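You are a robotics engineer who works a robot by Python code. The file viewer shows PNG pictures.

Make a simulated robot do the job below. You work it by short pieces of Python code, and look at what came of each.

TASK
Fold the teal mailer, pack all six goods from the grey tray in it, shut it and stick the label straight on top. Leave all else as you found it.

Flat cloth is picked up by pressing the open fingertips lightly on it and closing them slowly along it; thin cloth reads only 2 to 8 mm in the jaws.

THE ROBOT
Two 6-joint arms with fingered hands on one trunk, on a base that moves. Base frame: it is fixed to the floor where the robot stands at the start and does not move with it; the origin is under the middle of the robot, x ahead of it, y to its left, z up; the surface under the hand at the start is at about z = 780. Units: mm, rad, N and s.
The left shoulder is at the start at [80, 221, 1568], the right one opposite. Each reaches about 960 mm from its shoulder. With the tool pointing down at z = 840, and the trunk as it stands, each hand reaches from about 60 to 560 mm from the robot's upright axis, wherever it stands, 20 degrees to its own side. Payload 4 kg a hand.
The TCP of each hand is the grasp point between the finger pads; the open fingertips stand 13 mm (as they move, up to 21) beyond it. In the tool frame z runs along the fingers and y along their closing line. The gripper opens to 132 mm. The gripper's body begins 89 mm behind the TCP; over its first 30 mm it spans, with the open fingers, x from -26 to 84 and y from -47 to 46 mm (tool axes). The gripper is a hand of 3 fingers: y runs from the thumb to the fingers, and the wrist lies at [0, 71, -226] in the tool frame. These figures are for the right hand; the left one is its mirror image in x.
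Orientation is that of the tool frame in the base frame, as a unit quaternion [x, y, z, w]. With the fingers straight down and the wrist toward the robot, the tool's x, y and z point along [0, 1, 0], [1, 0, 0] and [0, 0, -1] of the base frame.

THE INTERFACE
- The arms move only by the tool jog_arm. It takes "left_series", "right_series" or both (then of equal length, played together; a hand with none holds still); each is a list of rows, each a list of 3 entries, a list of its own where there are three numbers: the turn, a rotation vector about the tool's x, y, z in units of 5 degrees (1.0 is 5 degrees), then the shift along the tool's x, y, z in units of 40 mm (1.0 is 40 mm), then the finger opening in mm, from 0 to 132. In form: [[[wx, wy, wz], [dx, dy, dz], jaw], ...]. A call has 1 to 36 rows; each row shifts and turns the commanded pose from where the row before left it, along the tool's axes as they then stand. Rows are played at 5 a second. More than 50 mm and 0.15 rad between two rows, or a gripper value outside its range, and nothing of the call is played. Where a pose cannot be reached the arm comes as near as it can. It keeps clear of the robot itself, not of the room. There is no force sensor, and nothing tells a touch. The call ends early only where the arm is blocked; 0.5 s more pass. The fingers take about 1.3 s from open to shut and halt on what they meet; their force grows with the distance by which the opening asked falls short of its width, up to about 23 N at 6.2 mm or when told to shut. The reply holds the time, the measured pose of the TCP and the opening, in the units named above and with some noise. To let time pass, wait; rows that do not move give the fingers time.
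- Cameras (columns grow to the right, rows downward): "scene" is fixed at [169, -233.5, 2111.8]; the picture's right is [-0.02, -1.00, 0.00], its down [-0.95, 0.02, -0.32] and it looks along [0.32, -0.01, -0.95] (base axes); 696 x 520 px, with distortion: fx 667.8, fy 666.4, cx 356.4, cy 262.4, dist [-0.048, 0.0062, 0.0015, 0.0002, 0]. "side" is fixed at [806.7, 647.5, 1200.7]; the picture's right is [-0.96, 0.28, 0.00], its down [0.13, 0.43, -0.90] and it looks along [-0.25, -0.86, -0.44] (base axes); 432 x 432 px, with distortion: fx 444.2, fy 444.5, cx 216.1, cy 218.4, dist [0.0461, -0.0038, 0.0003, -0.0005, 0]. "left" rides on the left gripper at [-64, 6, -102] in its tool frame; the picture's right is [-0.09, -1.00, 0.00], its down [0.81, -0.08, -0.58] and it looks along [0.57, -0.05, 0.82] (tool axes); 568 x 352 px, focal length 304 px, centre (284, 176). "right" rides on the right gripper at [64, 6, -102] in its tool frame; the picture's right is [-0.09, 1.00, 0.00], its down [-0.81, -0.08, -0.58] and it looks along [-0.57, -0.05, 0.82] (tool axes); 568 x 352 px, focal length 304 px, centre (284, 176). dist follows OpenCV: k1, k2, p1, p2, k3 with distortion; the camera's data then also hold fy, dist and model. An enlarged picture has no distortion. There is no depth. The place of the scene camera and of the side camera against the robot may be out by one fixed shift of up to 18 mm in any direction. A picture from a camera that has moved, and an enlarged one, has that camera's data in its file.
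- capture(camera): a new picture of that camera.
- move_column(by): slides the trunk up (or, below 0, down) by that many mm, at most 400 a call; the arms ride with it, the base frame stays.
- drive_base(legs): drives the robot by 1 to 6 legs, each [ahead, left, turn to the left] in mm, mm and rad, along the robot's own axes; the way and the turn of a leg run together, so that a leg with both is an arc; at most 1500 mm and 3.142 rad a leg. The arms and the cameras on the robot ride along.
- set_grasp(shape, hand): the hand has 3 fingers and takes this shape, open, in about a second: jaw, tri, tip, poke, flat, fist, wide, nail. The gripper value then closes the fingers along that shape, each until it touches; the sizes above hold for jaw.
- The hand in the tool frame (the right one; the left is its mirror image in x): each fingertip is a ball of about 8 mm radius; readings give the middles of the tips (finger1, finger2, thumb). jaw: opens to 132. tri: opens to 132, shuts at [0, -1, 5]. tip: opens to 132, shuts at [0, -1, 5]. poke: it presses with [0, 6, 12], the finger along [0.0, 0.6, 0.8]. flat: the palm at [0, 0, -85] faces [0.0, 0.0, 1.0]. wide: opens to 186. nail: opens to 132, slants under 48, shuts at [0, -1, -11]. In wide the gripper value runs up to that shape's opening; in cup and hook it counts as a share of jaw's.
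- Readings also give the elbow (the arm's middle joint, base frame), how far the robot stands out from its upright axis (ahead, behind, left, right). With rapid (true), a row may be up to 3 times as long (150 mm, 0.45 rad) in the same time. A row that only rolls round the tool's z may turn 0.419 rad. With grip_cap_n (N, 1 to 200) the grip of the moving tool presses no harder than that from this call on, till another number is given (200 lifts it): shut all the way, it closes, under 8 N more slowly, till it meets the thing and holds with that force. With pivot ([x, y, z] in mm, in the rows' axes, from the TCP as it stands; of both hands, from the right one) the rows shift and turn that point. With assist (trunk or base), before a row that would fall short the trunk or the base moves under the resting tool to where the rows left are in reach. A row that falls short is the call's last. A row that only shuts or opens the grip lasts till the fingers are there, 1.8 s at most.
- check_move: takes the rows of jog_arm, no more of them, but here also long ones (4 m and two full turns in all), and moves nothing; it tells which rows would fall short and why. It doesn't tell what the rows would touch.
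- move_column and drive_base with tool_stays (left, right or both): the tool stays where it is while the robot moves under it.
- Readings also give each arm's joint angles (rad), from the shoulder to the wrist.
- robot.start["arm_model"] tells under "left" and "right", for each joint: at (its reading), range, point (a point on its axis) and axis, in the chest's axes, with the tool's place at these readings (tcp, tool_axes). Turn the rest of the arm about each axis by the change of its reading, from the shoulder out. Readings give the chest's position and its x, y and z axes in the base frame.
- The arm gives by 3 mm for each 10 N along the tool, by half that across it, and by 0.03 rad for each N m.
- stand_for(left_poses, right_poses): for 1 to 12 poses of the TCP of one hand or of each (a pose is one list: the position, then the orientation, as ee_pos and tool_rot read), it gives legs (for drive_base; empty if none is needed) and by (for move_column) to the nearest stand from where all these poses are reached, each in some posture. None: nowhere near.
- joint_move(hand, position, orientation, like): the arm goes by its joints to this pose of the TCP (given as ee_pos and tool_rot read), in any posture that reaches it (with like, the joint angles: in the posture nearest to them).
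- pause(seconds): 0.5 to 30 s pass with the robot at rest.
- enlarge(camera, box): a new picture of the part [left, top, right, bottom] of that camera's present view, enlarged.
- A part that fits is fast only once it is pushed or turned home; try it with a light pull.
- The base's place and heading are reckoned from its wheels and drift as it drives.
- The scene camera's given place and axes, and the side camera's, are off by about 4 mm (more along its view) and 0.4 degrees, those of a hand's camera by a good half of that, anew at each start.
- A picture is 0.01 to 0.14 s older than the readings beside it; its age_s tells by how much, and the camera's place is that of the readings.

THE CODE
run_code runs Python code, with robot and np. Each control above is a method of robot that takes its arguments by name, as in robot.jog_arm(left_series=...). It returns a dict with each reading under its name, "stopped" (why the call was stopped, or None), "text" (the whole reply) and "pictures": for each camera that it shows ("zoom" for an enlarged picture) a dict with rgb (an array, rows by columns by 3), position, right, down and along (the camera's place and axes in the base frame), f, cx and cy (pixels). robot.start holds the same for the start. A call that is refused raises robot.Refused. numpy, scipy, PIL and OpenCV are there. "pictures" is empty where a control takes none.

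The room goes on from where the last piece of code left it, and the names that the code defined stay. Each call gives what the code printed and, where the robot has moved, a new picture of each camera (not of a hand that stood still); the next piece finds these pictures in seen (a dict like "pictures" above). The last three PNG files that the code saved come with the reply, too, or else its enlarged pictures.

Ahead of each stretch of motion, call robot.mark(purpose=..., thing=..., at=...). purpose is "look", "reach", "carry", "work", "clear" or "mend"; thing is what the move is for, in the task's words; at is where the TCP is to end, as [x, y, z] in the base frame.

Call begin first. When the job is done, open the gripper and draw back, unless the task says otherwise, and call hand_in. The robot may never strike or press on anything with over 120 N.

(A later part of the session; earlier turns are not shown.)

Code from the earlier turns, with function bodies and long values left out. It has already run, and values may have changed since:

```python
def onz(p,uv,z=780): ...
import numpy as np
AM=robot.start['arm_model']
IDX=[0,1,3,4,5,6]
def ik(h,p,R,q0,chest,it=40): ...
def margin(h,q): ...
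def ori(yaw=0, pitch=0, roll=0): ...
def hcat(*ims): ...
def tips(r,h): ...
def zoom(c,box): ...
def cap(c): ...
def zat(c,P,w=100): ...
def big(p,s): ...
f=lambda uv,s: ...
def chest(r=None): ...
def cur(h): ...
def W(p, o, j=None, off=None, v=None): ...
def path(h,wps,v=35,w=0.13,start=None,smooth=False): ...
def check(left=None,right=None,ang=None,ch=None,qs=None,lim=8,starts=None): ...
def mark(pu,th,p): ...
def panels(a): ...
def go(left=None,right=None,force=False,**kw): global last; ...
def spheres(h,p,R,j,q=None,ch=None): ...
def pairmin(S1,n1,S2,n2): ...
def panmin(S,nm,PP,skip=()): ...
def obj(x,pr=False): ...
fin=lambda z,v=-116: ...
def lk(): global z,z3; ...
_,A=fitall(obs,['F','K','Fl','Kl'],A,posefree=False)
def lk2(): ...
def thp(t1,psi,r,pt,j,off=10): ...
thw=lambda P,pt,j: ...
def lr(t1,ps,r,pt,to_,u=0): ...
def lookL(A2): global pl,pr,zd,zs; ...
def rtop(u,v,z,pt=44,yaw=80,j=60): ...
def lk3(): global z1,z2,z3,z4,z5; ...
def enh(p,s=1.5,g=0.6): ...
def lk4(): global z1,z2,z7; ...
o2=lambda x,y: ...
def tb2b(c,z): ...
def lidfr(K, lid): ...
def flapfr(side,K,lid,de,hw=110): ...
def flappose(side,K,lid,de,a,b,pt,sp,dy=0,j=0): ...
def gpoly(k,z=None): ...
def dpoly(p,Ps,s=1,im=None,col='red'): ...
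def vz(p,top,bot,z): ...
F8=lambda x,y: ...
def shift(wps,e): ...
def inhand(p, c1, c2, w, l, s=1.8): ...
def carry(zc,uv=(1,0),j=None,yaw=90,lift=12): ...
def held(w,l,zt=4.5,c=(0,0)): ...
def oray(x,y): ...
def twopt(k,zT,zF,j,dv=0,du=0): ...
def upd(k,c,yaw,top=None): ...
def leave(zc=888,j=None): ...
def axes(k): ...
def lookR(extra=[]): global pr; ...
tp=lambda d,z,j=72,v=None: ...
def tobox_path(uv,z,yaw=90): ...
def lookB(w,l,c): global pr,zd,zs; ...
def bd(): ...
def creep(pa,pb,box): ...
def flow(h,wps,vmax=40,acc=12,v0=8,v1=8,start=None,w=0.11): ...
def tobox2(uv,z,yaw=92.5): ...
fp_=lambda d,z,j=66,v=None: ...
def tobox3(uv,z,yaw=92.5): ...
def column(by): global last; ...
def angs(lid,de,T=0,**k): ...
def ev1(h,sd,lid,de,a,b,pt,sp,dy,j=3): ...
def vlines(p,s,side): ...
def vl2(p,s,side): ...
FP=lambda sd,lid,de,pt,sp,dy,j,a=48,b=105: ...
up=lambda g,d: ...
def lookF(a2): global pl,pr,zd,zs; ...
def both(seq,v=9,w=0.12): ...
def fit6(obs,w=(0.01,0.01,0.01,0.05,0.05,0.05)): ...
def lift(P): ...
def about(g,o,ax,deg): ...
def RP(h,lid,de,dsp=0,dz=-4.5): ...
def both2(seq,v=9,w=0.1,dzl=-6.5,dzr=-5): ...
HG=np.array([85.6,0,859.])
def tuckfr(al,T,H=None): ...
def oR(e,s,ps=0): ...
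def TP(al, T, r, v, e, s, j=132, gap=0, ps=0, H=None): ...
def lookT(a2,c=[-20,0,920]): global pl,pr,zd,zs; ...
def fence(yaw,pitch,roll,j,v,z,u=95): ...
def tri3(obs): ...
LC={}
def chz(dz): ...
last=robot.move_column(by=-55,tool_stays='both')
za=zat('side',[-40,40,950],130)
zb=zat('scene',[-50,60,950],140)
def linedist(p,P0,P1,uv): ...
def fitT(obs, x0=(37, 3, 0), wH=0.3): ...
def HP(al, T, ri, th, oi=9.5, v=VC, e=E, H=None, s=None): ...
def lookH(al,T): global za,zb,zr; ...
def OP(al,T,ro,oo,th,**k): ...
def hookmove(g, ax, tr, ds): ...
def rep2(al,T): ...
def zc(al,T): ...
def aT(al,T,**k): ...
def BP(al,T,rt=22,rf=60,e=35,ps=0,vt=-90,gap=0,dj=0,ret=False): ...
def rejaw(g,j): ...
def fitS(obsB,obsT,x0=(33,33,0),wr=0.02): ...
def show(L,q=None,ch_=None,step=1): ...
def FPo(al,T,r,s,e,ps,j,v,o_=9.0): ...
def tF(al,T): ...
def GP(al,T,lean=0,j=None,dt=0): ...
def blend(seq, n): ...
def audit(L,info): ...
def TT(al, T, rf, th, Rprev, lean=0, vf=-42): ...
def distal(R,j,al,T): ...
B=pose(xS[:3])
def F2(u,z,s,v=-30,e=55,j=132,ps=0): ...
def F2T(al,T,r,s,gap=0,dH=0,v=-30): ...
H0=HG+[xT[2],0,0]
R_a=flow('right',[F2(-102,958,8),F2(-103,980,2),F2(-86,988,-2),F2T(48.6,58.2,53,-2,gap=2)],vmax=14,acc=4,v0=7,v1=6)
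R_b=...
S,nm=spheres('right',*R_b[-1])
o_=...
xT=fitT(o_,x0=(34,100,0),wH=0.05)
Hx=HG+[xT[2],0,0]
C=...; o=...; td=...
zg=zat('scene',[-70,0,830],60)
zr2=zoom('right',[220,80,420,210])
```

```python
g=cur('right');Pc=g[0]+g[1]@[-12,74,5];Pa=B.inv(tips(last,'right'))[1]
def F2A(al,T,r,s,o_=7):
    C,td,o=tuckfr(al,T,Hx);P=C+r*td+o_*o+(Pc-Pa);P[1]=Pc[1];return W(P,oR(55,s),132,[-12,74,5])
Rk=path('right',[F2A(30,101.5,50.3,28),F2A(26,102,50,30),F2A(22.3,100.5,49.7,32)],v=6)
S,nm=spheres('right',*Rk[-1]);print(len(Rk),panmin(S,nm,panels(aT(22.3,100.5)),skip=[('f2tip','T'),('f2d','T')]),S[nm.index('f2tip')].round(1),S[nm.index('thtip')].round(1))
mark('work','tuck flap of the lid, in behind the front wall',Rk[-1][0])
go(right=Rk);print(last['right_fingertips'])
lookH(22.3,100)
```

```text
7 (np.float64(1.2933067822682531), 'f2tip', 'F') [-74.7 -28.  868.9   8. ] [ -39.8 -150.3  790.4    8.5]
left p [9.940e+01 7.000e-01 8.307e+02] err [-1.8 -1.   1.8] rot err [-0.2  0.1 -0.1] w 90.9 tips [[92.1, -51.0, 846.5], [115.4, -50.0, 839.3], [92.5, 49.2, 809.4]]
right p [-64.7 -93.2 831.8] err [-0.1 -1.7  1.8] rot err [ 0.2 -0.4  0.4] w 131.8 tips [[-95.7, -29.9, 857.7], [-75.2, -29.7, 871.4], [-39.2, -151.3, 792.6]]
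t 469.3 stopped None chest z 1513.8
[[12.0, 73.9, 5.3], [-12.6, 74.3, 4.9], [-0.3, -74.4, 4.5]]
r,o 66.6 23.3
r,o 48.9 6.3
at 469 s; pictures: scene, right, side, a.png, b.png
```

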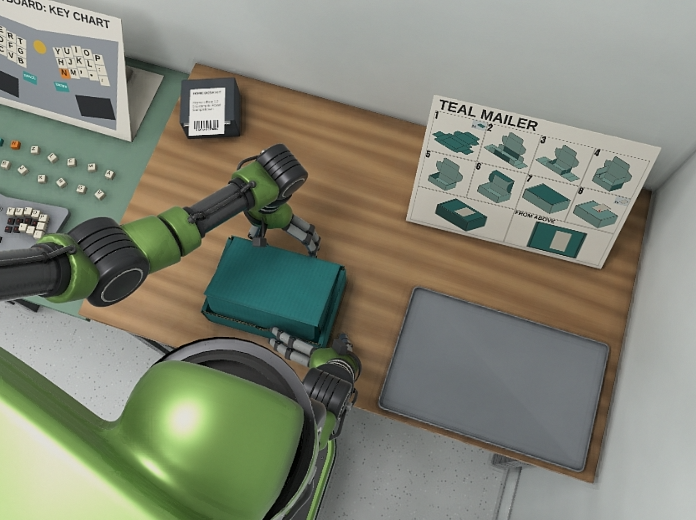

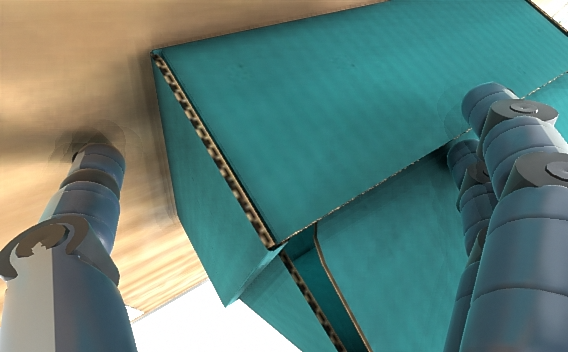

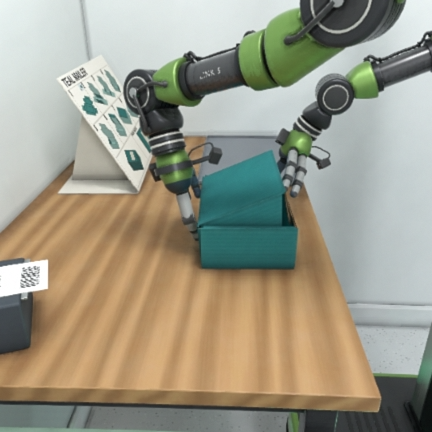

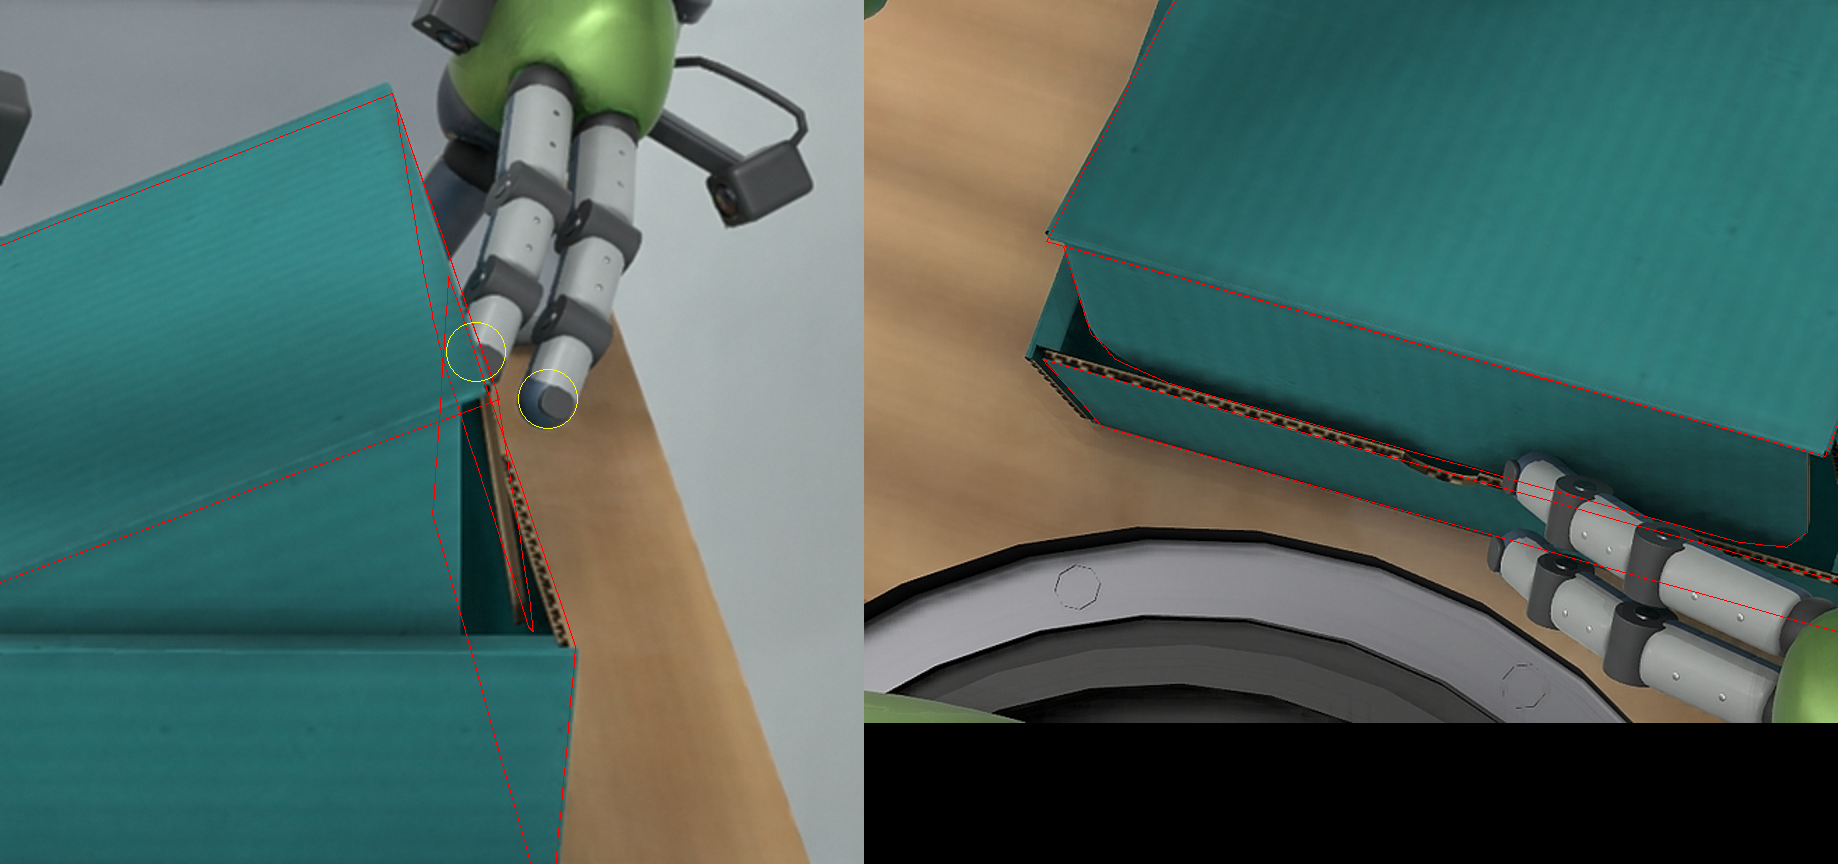

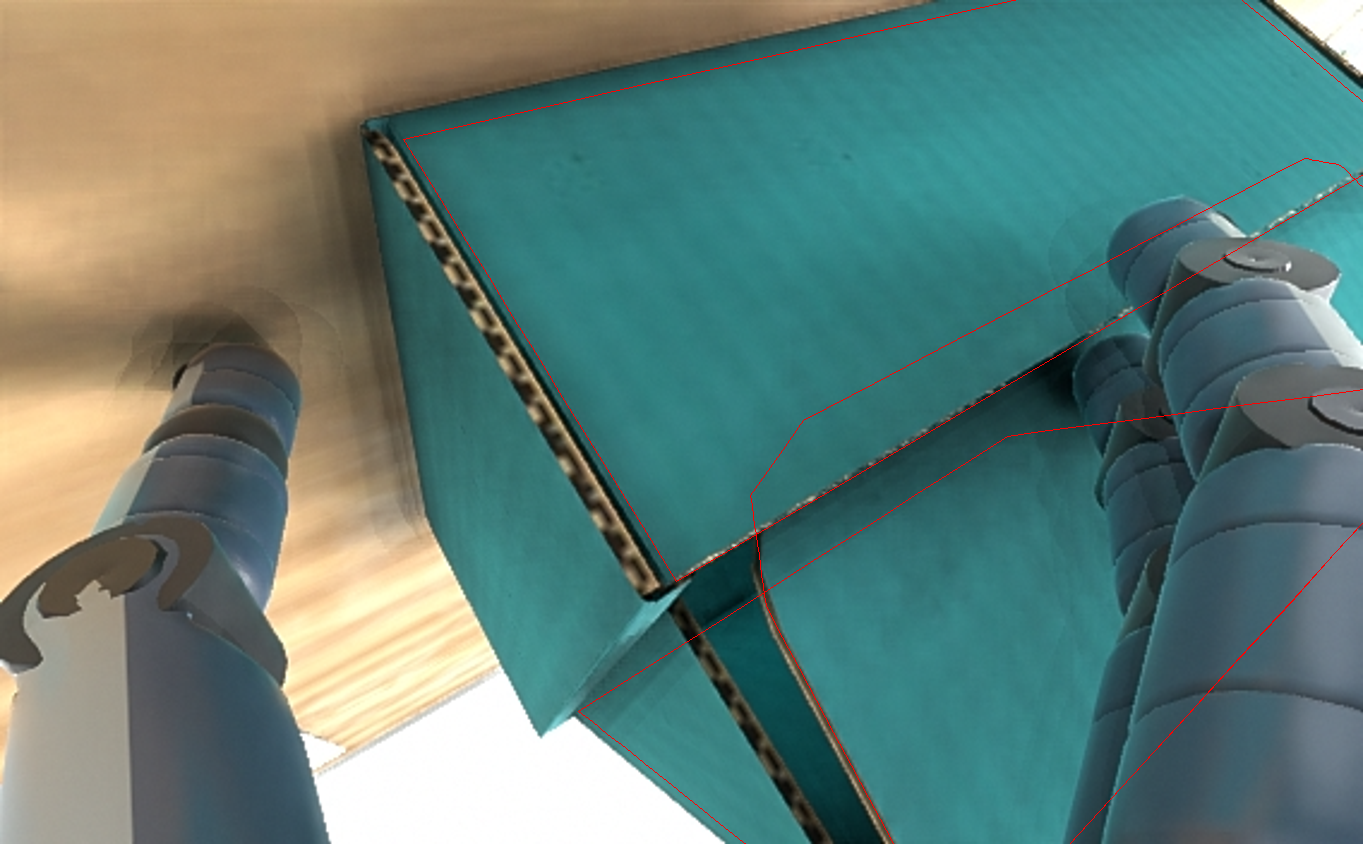

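```python
import inspect
import glob,re
src=''.join(open(x).read()+'\n' for x in sorted(glob.glob('/workdir/runs/start0/lib*.py')))
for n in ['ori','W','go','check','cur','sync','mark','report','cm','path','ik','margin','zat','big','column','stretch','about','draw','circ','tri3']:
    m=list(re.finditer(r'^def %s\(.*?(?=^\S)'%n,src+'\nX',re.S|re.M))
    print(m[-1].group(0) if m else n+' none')
p1=cap('scene');p2=cap('side')
hcat(big(p1,1.5),big(p2,1.8)).save('a.png')
print(cur('left'),cur('right'))
```

```text
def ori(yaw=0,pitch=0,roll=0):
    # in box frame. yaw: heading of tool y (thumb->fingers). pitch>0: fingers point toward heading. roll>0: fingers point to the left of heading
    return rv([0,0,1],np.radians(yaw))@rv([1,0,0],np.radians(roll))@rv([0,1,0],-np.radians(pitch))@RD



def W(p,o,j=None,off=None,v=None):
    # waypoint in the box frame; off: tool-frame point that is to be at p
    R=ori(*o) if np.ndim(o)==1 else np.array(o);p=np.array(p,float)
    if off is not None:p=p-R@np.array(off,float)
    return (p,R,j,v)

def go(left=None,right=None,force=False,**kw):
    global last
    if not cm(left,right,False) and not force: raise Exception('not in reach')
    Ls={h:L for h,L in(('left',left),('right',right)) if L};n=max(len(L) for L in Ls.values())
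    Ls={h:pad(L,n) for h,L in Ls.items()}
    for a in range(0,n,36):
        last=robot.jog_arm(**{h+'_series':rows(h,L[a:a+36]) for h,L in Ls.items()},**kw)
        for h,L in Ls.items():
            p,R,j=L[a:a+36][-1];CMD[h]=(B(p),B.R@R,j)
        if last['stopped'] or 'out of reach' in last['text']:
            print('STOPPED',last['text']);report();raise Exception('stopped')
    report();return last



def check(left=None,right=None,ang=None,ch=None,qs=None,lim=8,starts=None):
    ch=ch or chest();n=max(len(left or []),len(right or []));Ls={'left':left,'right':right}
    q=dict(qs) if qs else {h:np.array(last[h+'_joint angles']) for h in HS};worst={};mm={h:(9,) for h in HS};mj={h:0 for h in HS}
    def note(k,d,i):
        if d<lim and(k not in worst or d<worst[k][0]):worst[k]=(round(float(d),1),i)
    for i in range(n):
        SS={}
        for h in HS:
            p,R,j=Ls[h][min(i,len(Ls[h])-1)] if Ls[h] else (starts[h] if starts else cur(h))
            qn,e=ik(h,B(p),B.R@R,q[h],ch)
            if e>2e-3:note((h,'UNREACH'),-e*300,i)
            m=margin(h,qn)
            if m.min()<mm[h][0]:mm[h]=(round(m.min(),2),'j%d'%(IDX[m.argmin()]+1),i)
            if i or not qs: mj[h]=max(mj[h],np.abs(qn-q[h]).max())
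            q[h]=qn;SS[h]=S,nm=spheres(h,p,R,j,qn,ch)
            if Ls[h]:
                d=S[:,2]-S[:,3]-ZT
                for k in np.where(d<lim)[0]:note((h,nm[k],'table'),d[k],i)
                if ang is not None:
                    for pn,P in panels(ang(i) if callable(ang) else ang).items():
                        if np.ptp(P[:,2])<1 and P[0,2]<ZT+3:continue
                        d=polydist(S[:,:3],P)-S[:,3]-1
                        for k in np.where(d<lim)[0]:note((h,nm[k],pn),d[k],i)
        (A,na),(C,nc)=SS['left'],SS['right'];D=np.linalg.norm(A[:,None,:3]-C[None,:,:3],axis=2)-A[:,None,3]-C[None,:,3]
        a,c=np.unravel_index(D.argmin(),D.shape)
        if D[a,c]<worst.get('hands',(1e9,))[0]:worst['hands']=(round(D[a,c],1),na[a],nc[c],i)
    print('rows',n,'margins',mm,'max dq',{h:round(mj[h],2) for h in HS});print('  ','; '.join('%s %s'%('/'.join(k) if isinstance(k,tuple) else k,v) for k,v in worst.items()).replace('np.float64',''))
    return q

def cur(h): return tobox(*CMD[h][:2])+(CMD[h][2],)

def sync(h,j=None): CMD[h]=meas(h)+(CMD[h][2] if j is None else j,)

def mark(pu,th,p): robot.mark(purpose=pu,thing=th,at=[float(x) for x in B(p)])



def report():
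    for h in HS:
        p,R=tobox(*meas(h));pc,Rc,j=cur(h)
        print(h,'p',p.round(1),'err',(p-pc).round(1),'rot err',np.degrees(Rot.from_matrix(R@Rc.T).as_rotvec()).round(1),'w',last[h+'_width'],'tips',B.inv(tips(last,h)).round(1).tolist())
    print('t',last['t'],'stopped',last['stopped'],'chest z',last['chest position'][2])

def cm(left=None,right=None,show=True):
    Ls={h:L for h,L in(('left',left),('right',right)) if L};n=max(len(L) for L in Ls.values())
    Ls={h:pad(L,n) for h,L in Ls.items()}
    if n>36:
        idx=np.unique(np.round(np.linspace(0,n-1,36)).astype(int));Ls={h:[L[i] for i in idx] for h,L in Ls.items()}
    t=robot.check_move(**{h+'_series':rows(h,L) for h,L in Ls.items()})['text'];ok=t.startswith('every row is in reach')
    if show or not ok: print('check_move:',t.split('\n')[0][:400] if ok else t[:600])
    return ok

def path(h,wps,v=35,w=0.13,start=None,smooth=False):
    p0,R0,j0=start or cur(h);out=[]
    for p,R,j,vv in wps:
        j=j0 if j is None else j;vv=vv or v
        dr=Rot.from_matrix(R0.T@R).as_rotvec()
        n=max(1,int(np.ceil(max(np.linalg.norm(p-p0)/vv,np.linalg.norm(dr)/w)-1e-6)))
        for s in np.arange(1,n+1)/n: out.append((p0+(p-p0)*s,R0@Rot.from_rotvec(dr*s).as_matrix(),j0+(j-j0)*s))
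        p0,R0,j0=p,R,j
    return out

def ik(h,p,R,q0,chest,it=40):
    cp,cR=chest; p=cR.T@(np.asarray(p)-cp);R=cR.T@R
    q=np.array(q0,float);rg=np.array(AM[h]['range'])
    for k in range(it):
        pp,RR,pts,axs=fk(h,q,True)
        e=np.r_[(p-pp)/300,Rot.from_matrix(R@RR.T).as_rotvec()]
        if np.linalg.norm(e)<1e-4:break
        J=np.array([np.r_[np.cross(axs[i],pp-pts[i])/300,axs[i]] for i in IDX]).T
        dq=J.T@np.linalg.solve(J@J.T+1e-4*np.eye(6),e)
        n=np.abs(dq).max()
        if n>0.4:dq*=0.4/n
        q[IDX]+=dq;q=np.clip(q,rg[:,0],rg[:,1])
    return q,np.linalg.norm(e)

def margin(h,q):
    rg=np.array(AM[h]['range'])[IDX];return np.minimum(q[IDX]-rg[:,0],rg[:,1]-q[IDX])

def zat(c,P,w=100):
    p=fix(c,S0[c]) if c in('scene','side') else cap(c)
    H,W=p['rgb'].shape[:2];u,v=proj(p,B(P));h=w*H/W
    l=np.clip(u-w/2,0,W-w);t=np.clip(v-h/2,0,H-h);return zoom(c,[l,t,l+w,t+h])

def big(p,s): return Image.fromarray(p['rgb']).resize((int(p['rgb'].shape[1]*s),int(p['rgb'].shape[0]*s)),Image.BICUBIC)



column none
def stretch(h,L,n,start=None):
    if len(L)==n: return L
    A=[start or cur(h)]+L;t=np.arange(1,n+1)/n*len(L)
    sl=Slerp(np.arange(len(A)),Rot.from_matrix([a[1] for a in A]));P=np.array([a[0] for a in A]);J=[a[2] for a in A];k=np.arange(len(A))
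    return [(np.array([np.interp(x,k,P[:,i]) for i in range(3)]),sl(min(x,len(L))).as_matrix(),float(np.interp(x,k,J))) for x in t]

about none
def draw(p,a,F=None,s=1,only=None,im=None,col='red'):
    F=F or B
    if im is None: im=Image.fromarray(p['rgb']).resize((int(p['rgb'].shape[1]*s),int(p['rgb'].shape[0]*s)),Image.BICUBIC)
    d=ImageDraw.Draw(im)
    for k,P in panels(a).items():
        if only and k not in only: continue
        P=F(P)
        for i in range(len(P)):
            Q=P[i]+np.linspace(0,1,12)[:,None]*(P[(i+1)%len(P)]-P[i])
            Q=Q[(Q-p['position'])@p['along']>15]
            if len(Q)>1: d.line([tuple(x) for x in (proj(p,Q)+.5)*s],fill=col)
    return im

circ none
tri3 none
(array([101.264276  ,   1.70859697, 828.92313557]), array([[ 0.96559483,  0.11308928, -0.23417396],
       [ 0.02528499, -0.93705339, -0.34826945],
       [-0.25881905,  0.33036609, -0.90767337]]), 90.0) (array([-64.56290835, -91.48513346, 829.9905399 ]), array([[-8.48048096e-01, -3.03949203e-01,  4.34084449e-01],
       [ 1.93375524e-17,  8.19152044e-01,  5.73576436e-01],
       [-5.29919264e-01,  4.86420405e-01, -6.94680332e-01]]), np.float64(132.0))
at 469 s; pictures: a.png
```

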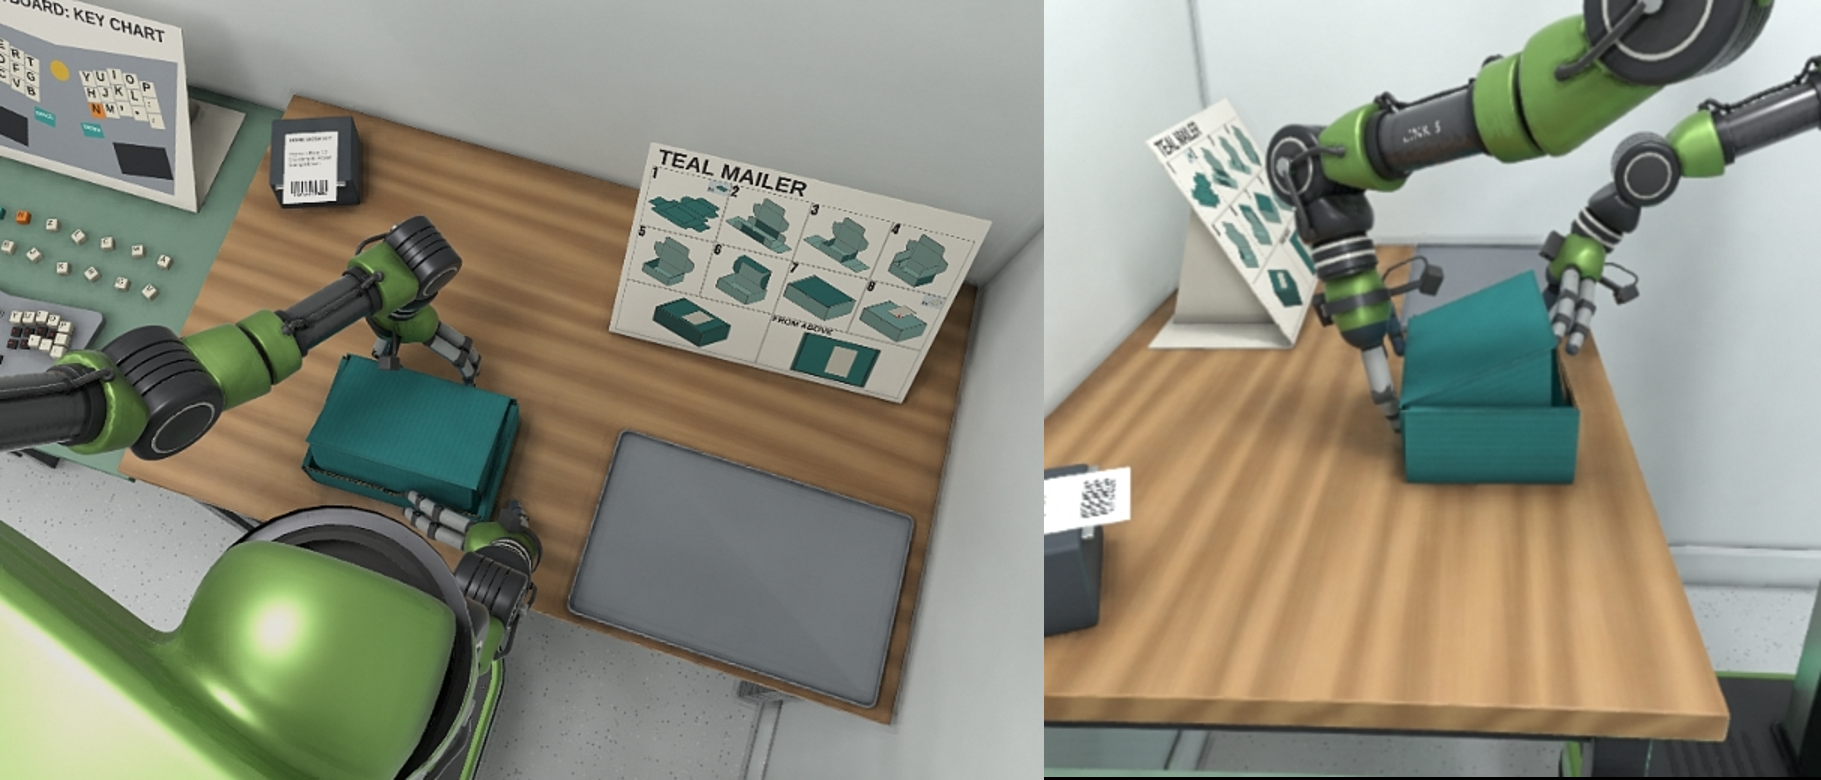

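```python
lookH(22.5,100)
zc=zat('scene',[-70,0,860],170)
big(zc,1.8).save('c.png')
print(H0,HG,A)
print(last['right_joint angles'],last['left_joint angles'])
```

```text
r,o 67.2 23.2
r,o 49.5 6.2
[ 84.74965622   0.         859.        ] [ 85.6   0.  859. ] {'F': 90, 'Fr': 90, 'K': 85.5, 'lid': 0, 'R': 90, 'Ri': 180, 'Kr': 90, 'Fl': 90, 'Kl': 90, 'L': 90, 'Li': 180}
[0.099, -0.63, 0.0, 1.801, -0.014, -0.599, -1.676] [-0.525, 0.471, 0.0, 0.799, -0.148, -1.674, -1.018]
at 469 s; pictures: a.png, b.png, c.png
```

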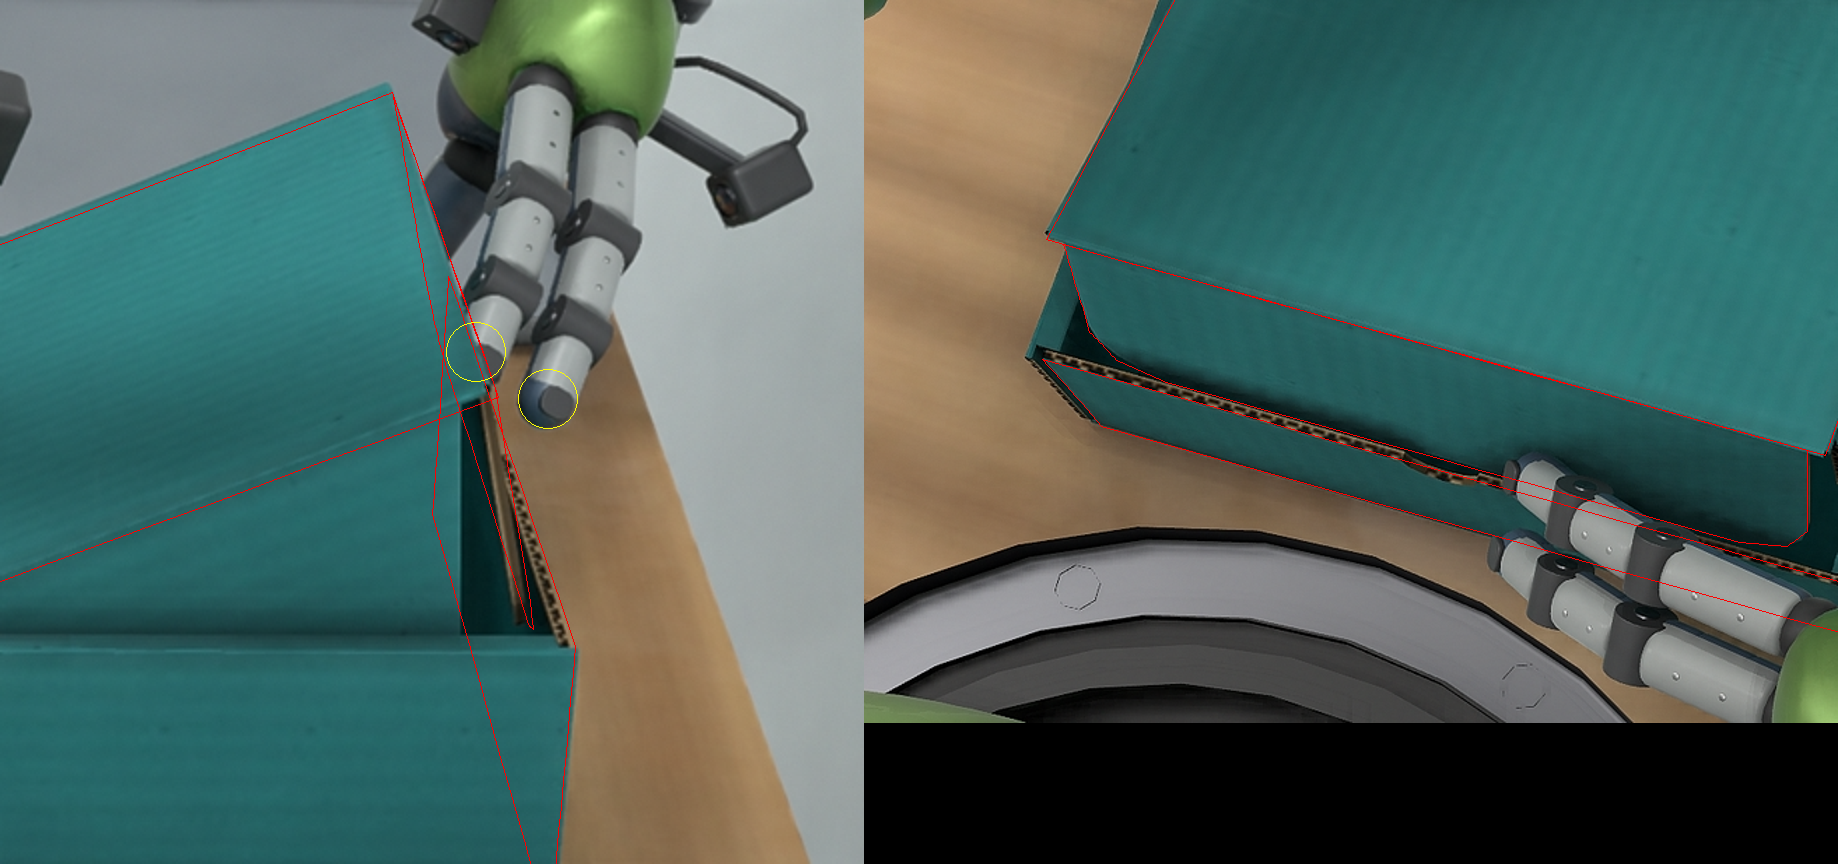

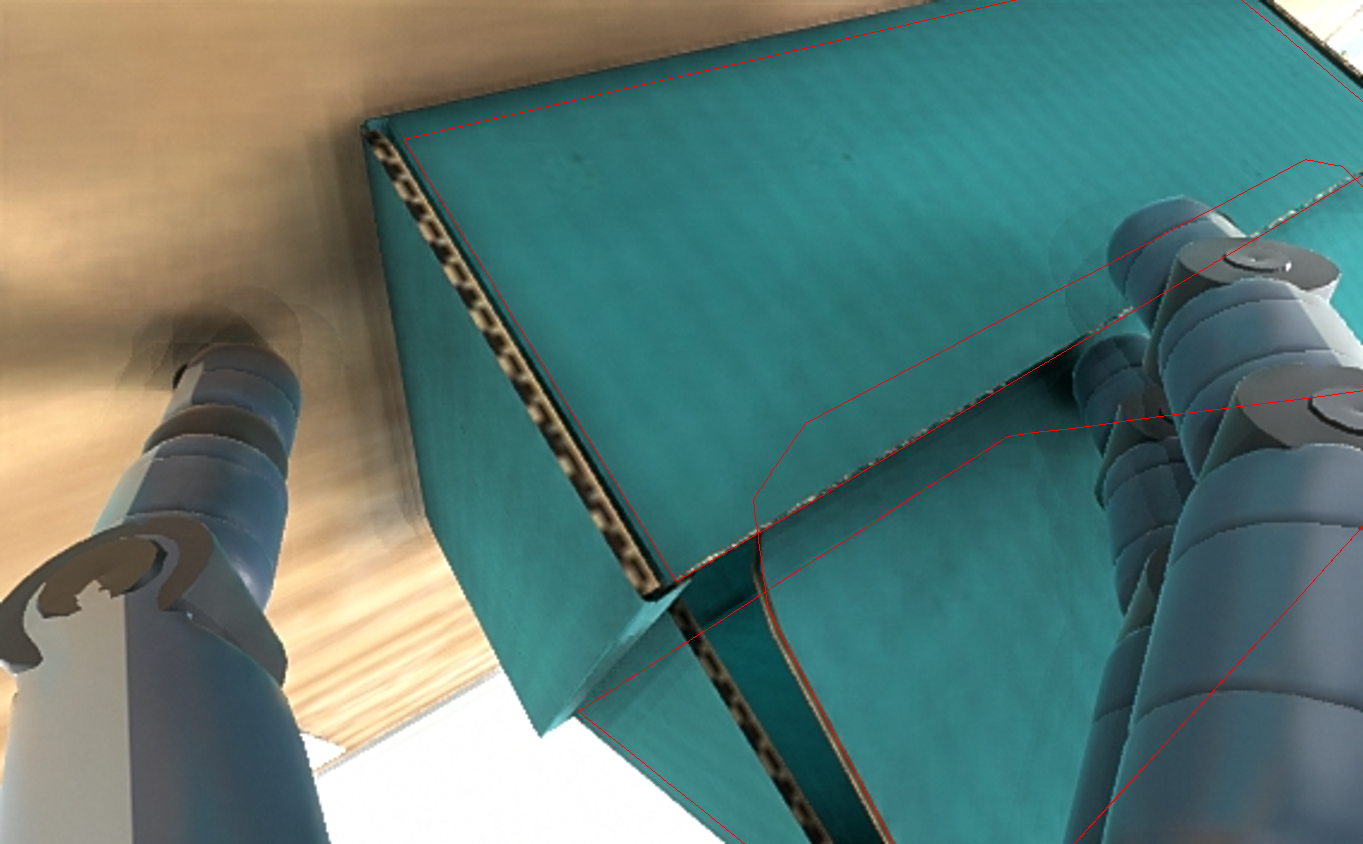

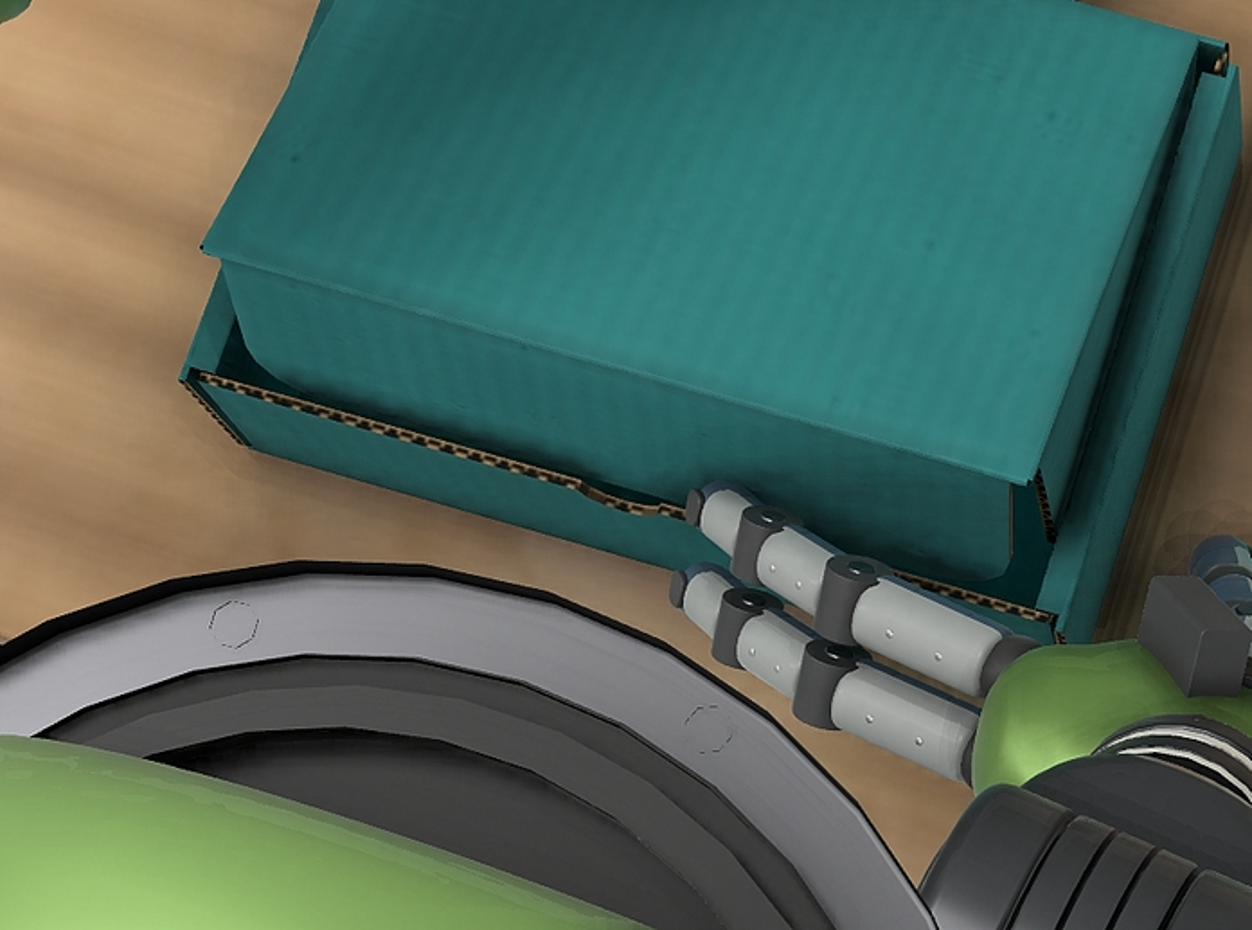

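```python
z1=zoom('scene',[560,180,640,240]);z2=zoom('scene',[505,205,605,280]);z3=zoom('side',[0,240,80,320]);z4=zoom('scene',[160,70,260,145])
hcat(big(z1,1.3),big(z2,1.3)).save('a.png');hcat(big(z3,1.8),big(z4,1.4)).save('b.png')
print(LC, AM['left']['range'])
```

```text
{'fl': (array([888.2206842 , 125.12051816, 855.2535415 ]), array([ 0.1,  0.3, -0.2, -0. ,  0.1, -0. ])), 'fr': (array([891.85451637,  48.88704941, 854.92153504]), array([ 0.2,  0.3, -0.2,  0.1,  0.2,  0. ])), 'bl': (array([1003.73397966,  130.27700403,  855.9186575 ]), array([ 0.4, -0.2,  0.2, -0.4])), 'br': (array([1007.05470054,   54.61358301,  855.67348579]), array([-0.,  0., -0.,  0.])), 'bar_fl': (array([911.91986517, 137.954729  , 854.84174203]), array([ 0.1,  0.8, -0.4,  0.2,  0.4,  0.4])), 'bar_fr': (array([916.54551591,  38.14529215, 855.16201423]), array([-0.1,  0.3, -0.4, -0.3, -0.1, -0.1]))} [[-1.8675, 1.8675], [-1.15192, 2.16421], [0.0, 0.0], [0.03491, 2.56563], [-2.86234, 2.86234], [-2.00713, 2.00713], [-3.00197, 3.00197]]
at 469 s; pictures: a.png, b.png
```

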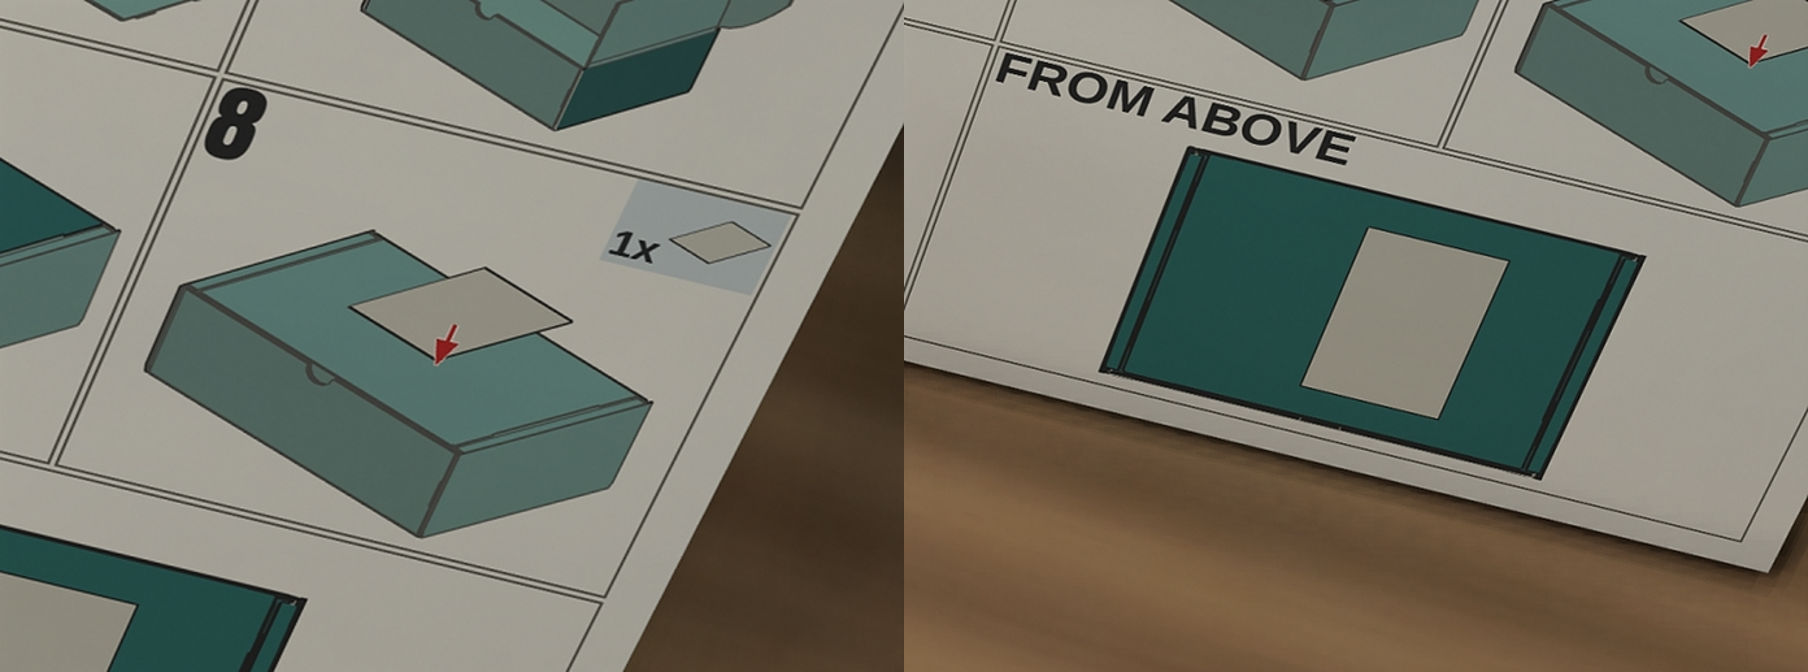

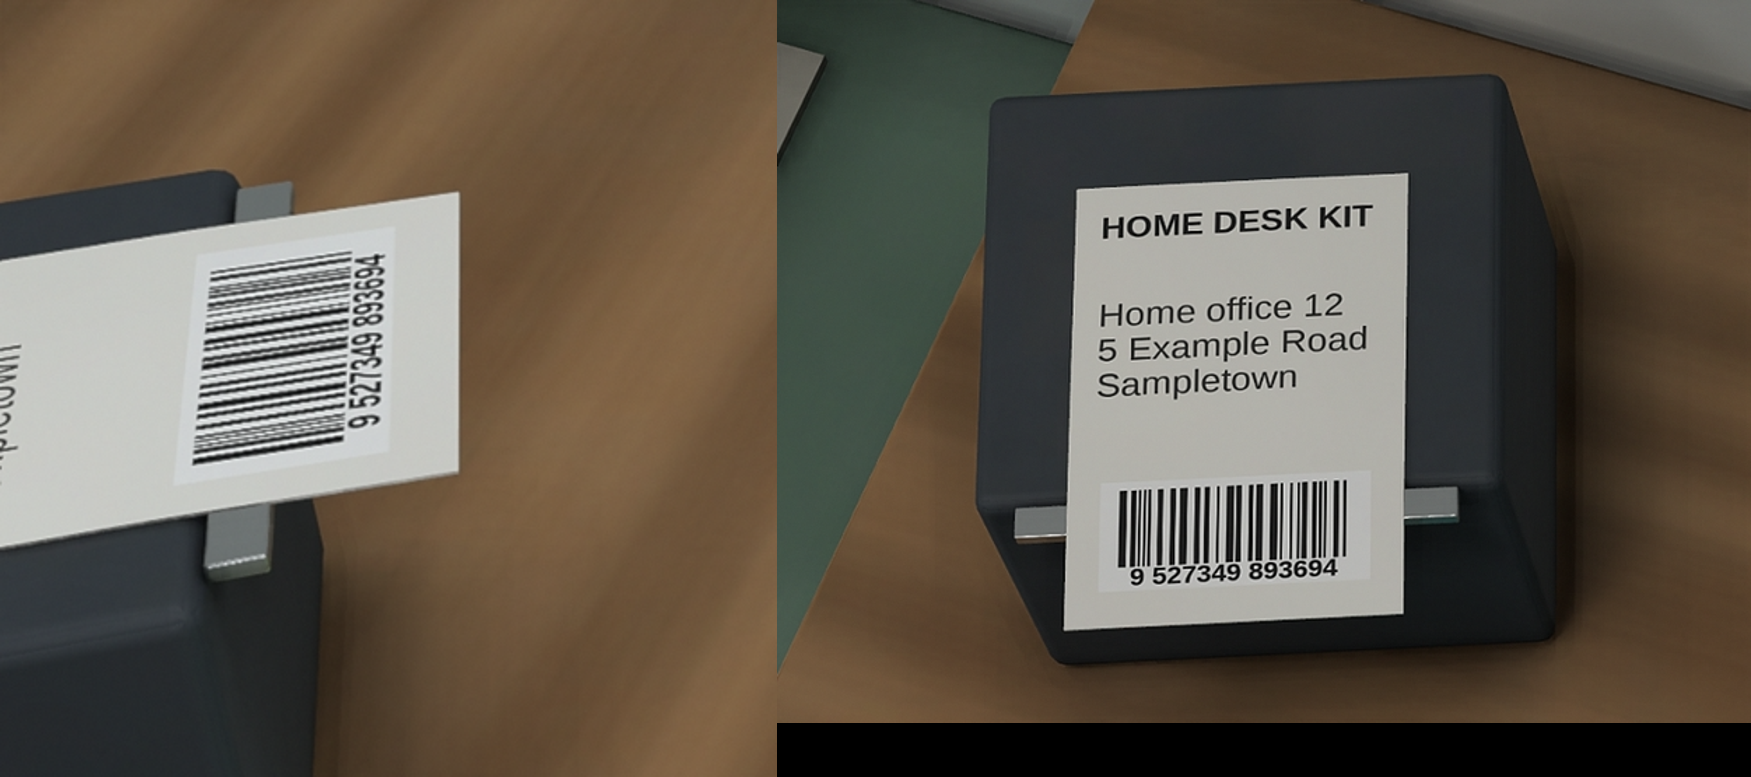

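```python
import cv2
bx=np.float32([[1188,147],[1645,257],[1540,478],[1100,370]]);tg=np.float32([[80,120.5],[80,-120.5],[-80,-120.5],[-80,120.5]])
Hm=cv2.getPerspectiveTransform(bx,tg)
print(cv2.perspectiveTransform(np.float32([[[1368,227],[1509,261],[1438,418],[1301,385],[1300,417],[1339,428]]]),Hm).round(1))
Lf=(LC['fl'][0]+LC['fr'][0])/2;Lb=(LC['bl'][0]+LC['br'][0])/2
print('label front, back in box',B.inv(Lf).round(1),B.inv(Lb).round(1))
d=B.inv(Lb)-B.inv(Lf);yl=np.degrees(np.arctan2(d[1],d[0]));print('yaw',yl)
ch=chest();q0=np.array(last['left_joint angles'])
for pit in(60,65,70,75,80,85,90):
    R=ori(yl,pit,0);p=B.inv(Lf)+8*d/np.linalg.norm(d)
    best=None
    for q_ in (q0,np.array([-.6,.3,0,1.2,0,.5,0.]),np.array([-.6,.3,0,1.2,0,-.5,0.]),np.array([-.6,.3,0,1.2,1.5,-.5,-1.5]),np.array([-.6,.3,0,1.2,-1.5,-.5,1.5])):
        q,e=ik('left',B(p),B.R@R,q_,ch,100)
        print(pit,q[IDX].round(2),round(e,4),margin('left',q).min().round(2)) if e<2e-3 else None
print('place')
for pit in(55,60,65,70,75,80,85,90):
  for yw in (0,):
    R=ori(yw,pit,0);p=np.array([-42,-10,890.])
    for q_ in (q0,np.array([-.6,.3,0,1.2,0,.5,0.]),np.array([-.6,.3,0,1.2,1.5,-.5,-1.5]),np.array([-.6,.3,0,1.2,-1.5,-.5,1.5])):
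        q,e=ik('left',B(p),B.R@R,q_,ch,100)
        print(pit,q[IDX].round(2),round(e,4),margin('left',q).min().round(2),(p+R@[0,71,-226]).round(0)) if e<2e-3 else None
print({k:v for k,v in last.items() if 'stand' in k or 'out' in k or 'base' in k or 'chest' in k})
```

```text
[[[ 56.8  17.5]
  [ 56.8 -57.1]
  [-56.6 -57.2]
  [-56.9  17.2]
  [-78.6  10.9]
  [-79.6 -10.8]]]
label front, back in box [291.2 246.6 855.1] [400.4 284.  855.8]
yaw 18.87669366201545
60 [-0.18  0.22  1.07 -0.21 -1.01  0.63] 0.0 1.0
60 [-0.18  0.22  1.07 -0.21 -1.01  0.63] 0.0 1.0
60 [-0.18  0.22  1.07 -0.21 -1.01  0.63] 0.0 1.0
60 [-0.18  0.22  1.07 -0.21 -1.01  0.63] 0.0 1.0
65 [-0.2   0.2   1.06 -0.29 -0.91  0.7 ] 0.0 1.02
65 [-0.2   0.2   1.06  2.85  0.91 -2.45] 0.0 0.01
65 [-0.2   0.2   1.06 -0.29 -0.91  0.7 ] 0.0 1.02
65 [-0.2   0.2   1.06 -0.29 -0.91  0.7 ] 0.0 1.02
65 [-0.2   0.2   1.06 -0.29 -0.91  0.7 ] 0.0 1.02
70 [-0.21  0.19  1.02 -0.39 -0.8   0.79] 0.0 0.99
70 [-0.21  0.19  1.02  2.75  0.8  -2.35] 0.0 0.11
70 [-0.21  0.19  1.02 -0.39 -0.8   0.79] 0.0 0.99
70 [-0.21  0.19  1.02 -0.39 -0.8   0.79] 0.0 0.99
70 [-0.21  0.19  1.02 -0.39 -0.8   0.79] 0.0 0.99
75 [-0.23  0.19  0.97 -0.52 -0.7   0.91] 0.0001 0.93
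75 [-0.23  0.19  0.97  2.62  0.7  -2.23] 0.0 0.24
75 [-0.23  0.19  0.97 -0.52 -0.7   0.91] 0.0 0.93
75 [-0.23  0.19  0.97 -0.52 -0.7   0.91] 0.0001 0.93
75 [-0.23  0.19  0.97 -0.52 -0.7   0.91] 0.0 0.93
80 [-0.24  0.2   0.89 -0.69 -0.61  1.09] 0.0 0.86
80 [-0.24  0.2   0.9   2.45  0.61 -2.05] 0.0 0.41
80 [-0.24  0.2   0.89 -0.69 -0.61  1.09] 0.0 0.86
80 [-0.24  0.2   0.89 -0.69 -0.61  1.09] 0.0 0.86
80 [-0.24  0.2   0.89 -0.69 -0.61  1.09] 0.0 0.86
85 [-0.26  0.22  0.8  -0.94 -0.53  1.33] 0.0 0.76
85 [-0.26  0.22  0.8   2.2   0.53 -1.81] 0.0 0.66
85 [-0.26  0.22  0.8  -0.94 -0.53  1.33] 0.0 0.76
85 [-0.26  0.22  0.8  -0.94 -0.53  1.33] 0.0 0.76
85 [-0.26  0.22  0.8  -0.94 -0.53  1.33] 0.0 0.76
90 [-0.27  0.27  0.65 -1.27 -0.49  1.67] 0.0 0.62
90 [-0.27  0.27  0.65  1.87  0.49 -1.47] 0.0001 0.62
90 [-0.27  0.27  0.65 -1.27 -0.49  1.67] 0.0 0.62
90 [-0.27  0.27  0.65 -1.27 -0.49  1.67] 0.0 0.62
90 [-0.27  0.27  0.65 -1.27 -0.49  1.67] 0.0 0.62
place
55 [-1.23 -0.16  1.67 -0.25 -1.43  1.29] 0.0 0.58 [-186.  -10. 1078.]
55 [-1.23 -0.16  1.67 -0.25 -1.43  1.29] 0.0 0.58 [-186.  -10. 1078.]
55 [-1.23 -0.16  1.67 -0.25 -1.43  1.29] 0.0 0.58 [-186.  -10. 1078.]
60 [-1.28 -0.17  1.63 -0.34 -1.38  1.36] 0.0 0.59 [-202.  -10. 1064.]
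60 [-1.28 -0.17  1.63  2.8   1.38 -1.78] 0.0 0.06 [-202.  -10. 1064.]
60 [-1.28 -0.17  1.63 -0.34 -1.38  1.36] 0.0001 0.59 [-202.  -10. 1064.]
60 [-1.28 -0.17  1.63 -0.34 -1.38  1.36] 0.0 0.59 [-202.  -10. 1064.]
65 [-1.32 -0.17  1.59 -0.44 -1.34  1.44] 0.0 0.55 [-217.  -10. 1050.]
65 [-1.32 -0.17  1.59  2.71  1.34 -1.7 ] 0.0 0.16 [-217.  -10. 1050.]
65 [-1.32 -0.17  1.59 -0.44 -1.34  1.44] 0.0 0.55 [-217.  -10. 1050.]
65 [-1.32 -0.17  1.59 -0.44 -1.34  1.44] 0.0 0.55 [-217.  -10. 1050.]
70 [-1.36 -0.16  1.54 -0.53 -1.31  1.52] 0.0 0.5 [-230.  -10. 1034.]
70 [-1.36 -0.16  1.54  2.61  1.31 -1.62] 0.0 0.25 [-230.  -10. 1034.]
70 [-1.36 -0.16  1.54 -0.53 -1.31  1.52] 0.0 0.5 [-230.  -10. 1034.]
70 [-1.36 -0.16  1.54 -0.53 -1.31  1.52] 0.0 0.5 [-230.  -10. 1034.]
75 [-1.4  -0.15  1.47 -0.63 -1.29  1.61] 0.0 0.46 [-242.  -10. 1017.]
75 [-1.4  -0.15  1.47  2.51  1.29 -1.54] 0.0 0.35 [-242.  -10. 1017.]
75 [-1.4  -0.15  1.47 -0.63 -1.29  1.61] 0.0 0.46 [-242.  -10. 1017.]
75 [-1.4  -0.15  1.47 -0.63 -1.29  1.61] 0.0 0.46 [-242.  -10. 1017.]
80 [-1.44 -0.14  1.4  -0.73 -1.27  1.69] 0.0 0.43 [-252.  -10.  999.]
80 [-1.44 -0.14  1.4   2.41  1.27 -1.45] 0.0 0.43 [-252.  -10.  999.]
80 [-1.44 -0.14  1.4  -0.73 -1.27  1.69] 0.0 0.43 [-252.  -10.  999.]
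80 [-1.44 -0.14  1.4  -0.73 -1.27  1.69] 0.0001 0.43 [-252.  -10.  999.]
85 [-1.47 -0.12  1.32 -0.83 -1.27  1.79] 0.0 0.4 [-261.  -10.  980.]
85 [-1.47 -0.12  1.32  2.31  1.27 -1.36] 0.0 0.4 [-261.  -10.  980.]
85 [-1.47 -0.12  1.32 -0.83 -1.27  1.79] 0.0 0.4 [-261.  -10.  980.]
85 [-1.47 -0.12  1.32 -0.83 -1.27  1.79] 0.0 0.4 [-261.  -10.  980.]
90 [-1.49 -0.09  1.23 -0.93 -1.26  1.88] 0.0 0.38 [-268.  -10.  961.]
90 [-1.49 -0.09  1.23  2.21  1.26 -1.26] 0.0 0.38 [-268.  -10.  961.]
90 [-1.49 -0.09  1.23 -0.93 -1.26  1.88] 0.0 0.38 [-268.  -10.  961.]
90 [-1.49 -0.09  1.23 -0.93 -1.26  1.88] 0.0 0.38 [-268.  -10.  961.]
{"right joints allow a turn about the tool's z of": [1.222, -0.349], 'stands out': [592.0, 290.0, 318.0, 300.0], 'chest position': [209.9, 101.9, 1513.8], 'chest axes': [[0.9507, -0.3101, -0.0009], [0.3101, 0.9507, 0.0004], [0.0008, -0.0007, 1.0]]}
at 469 s; pictures: none, as the robot has not moved
```

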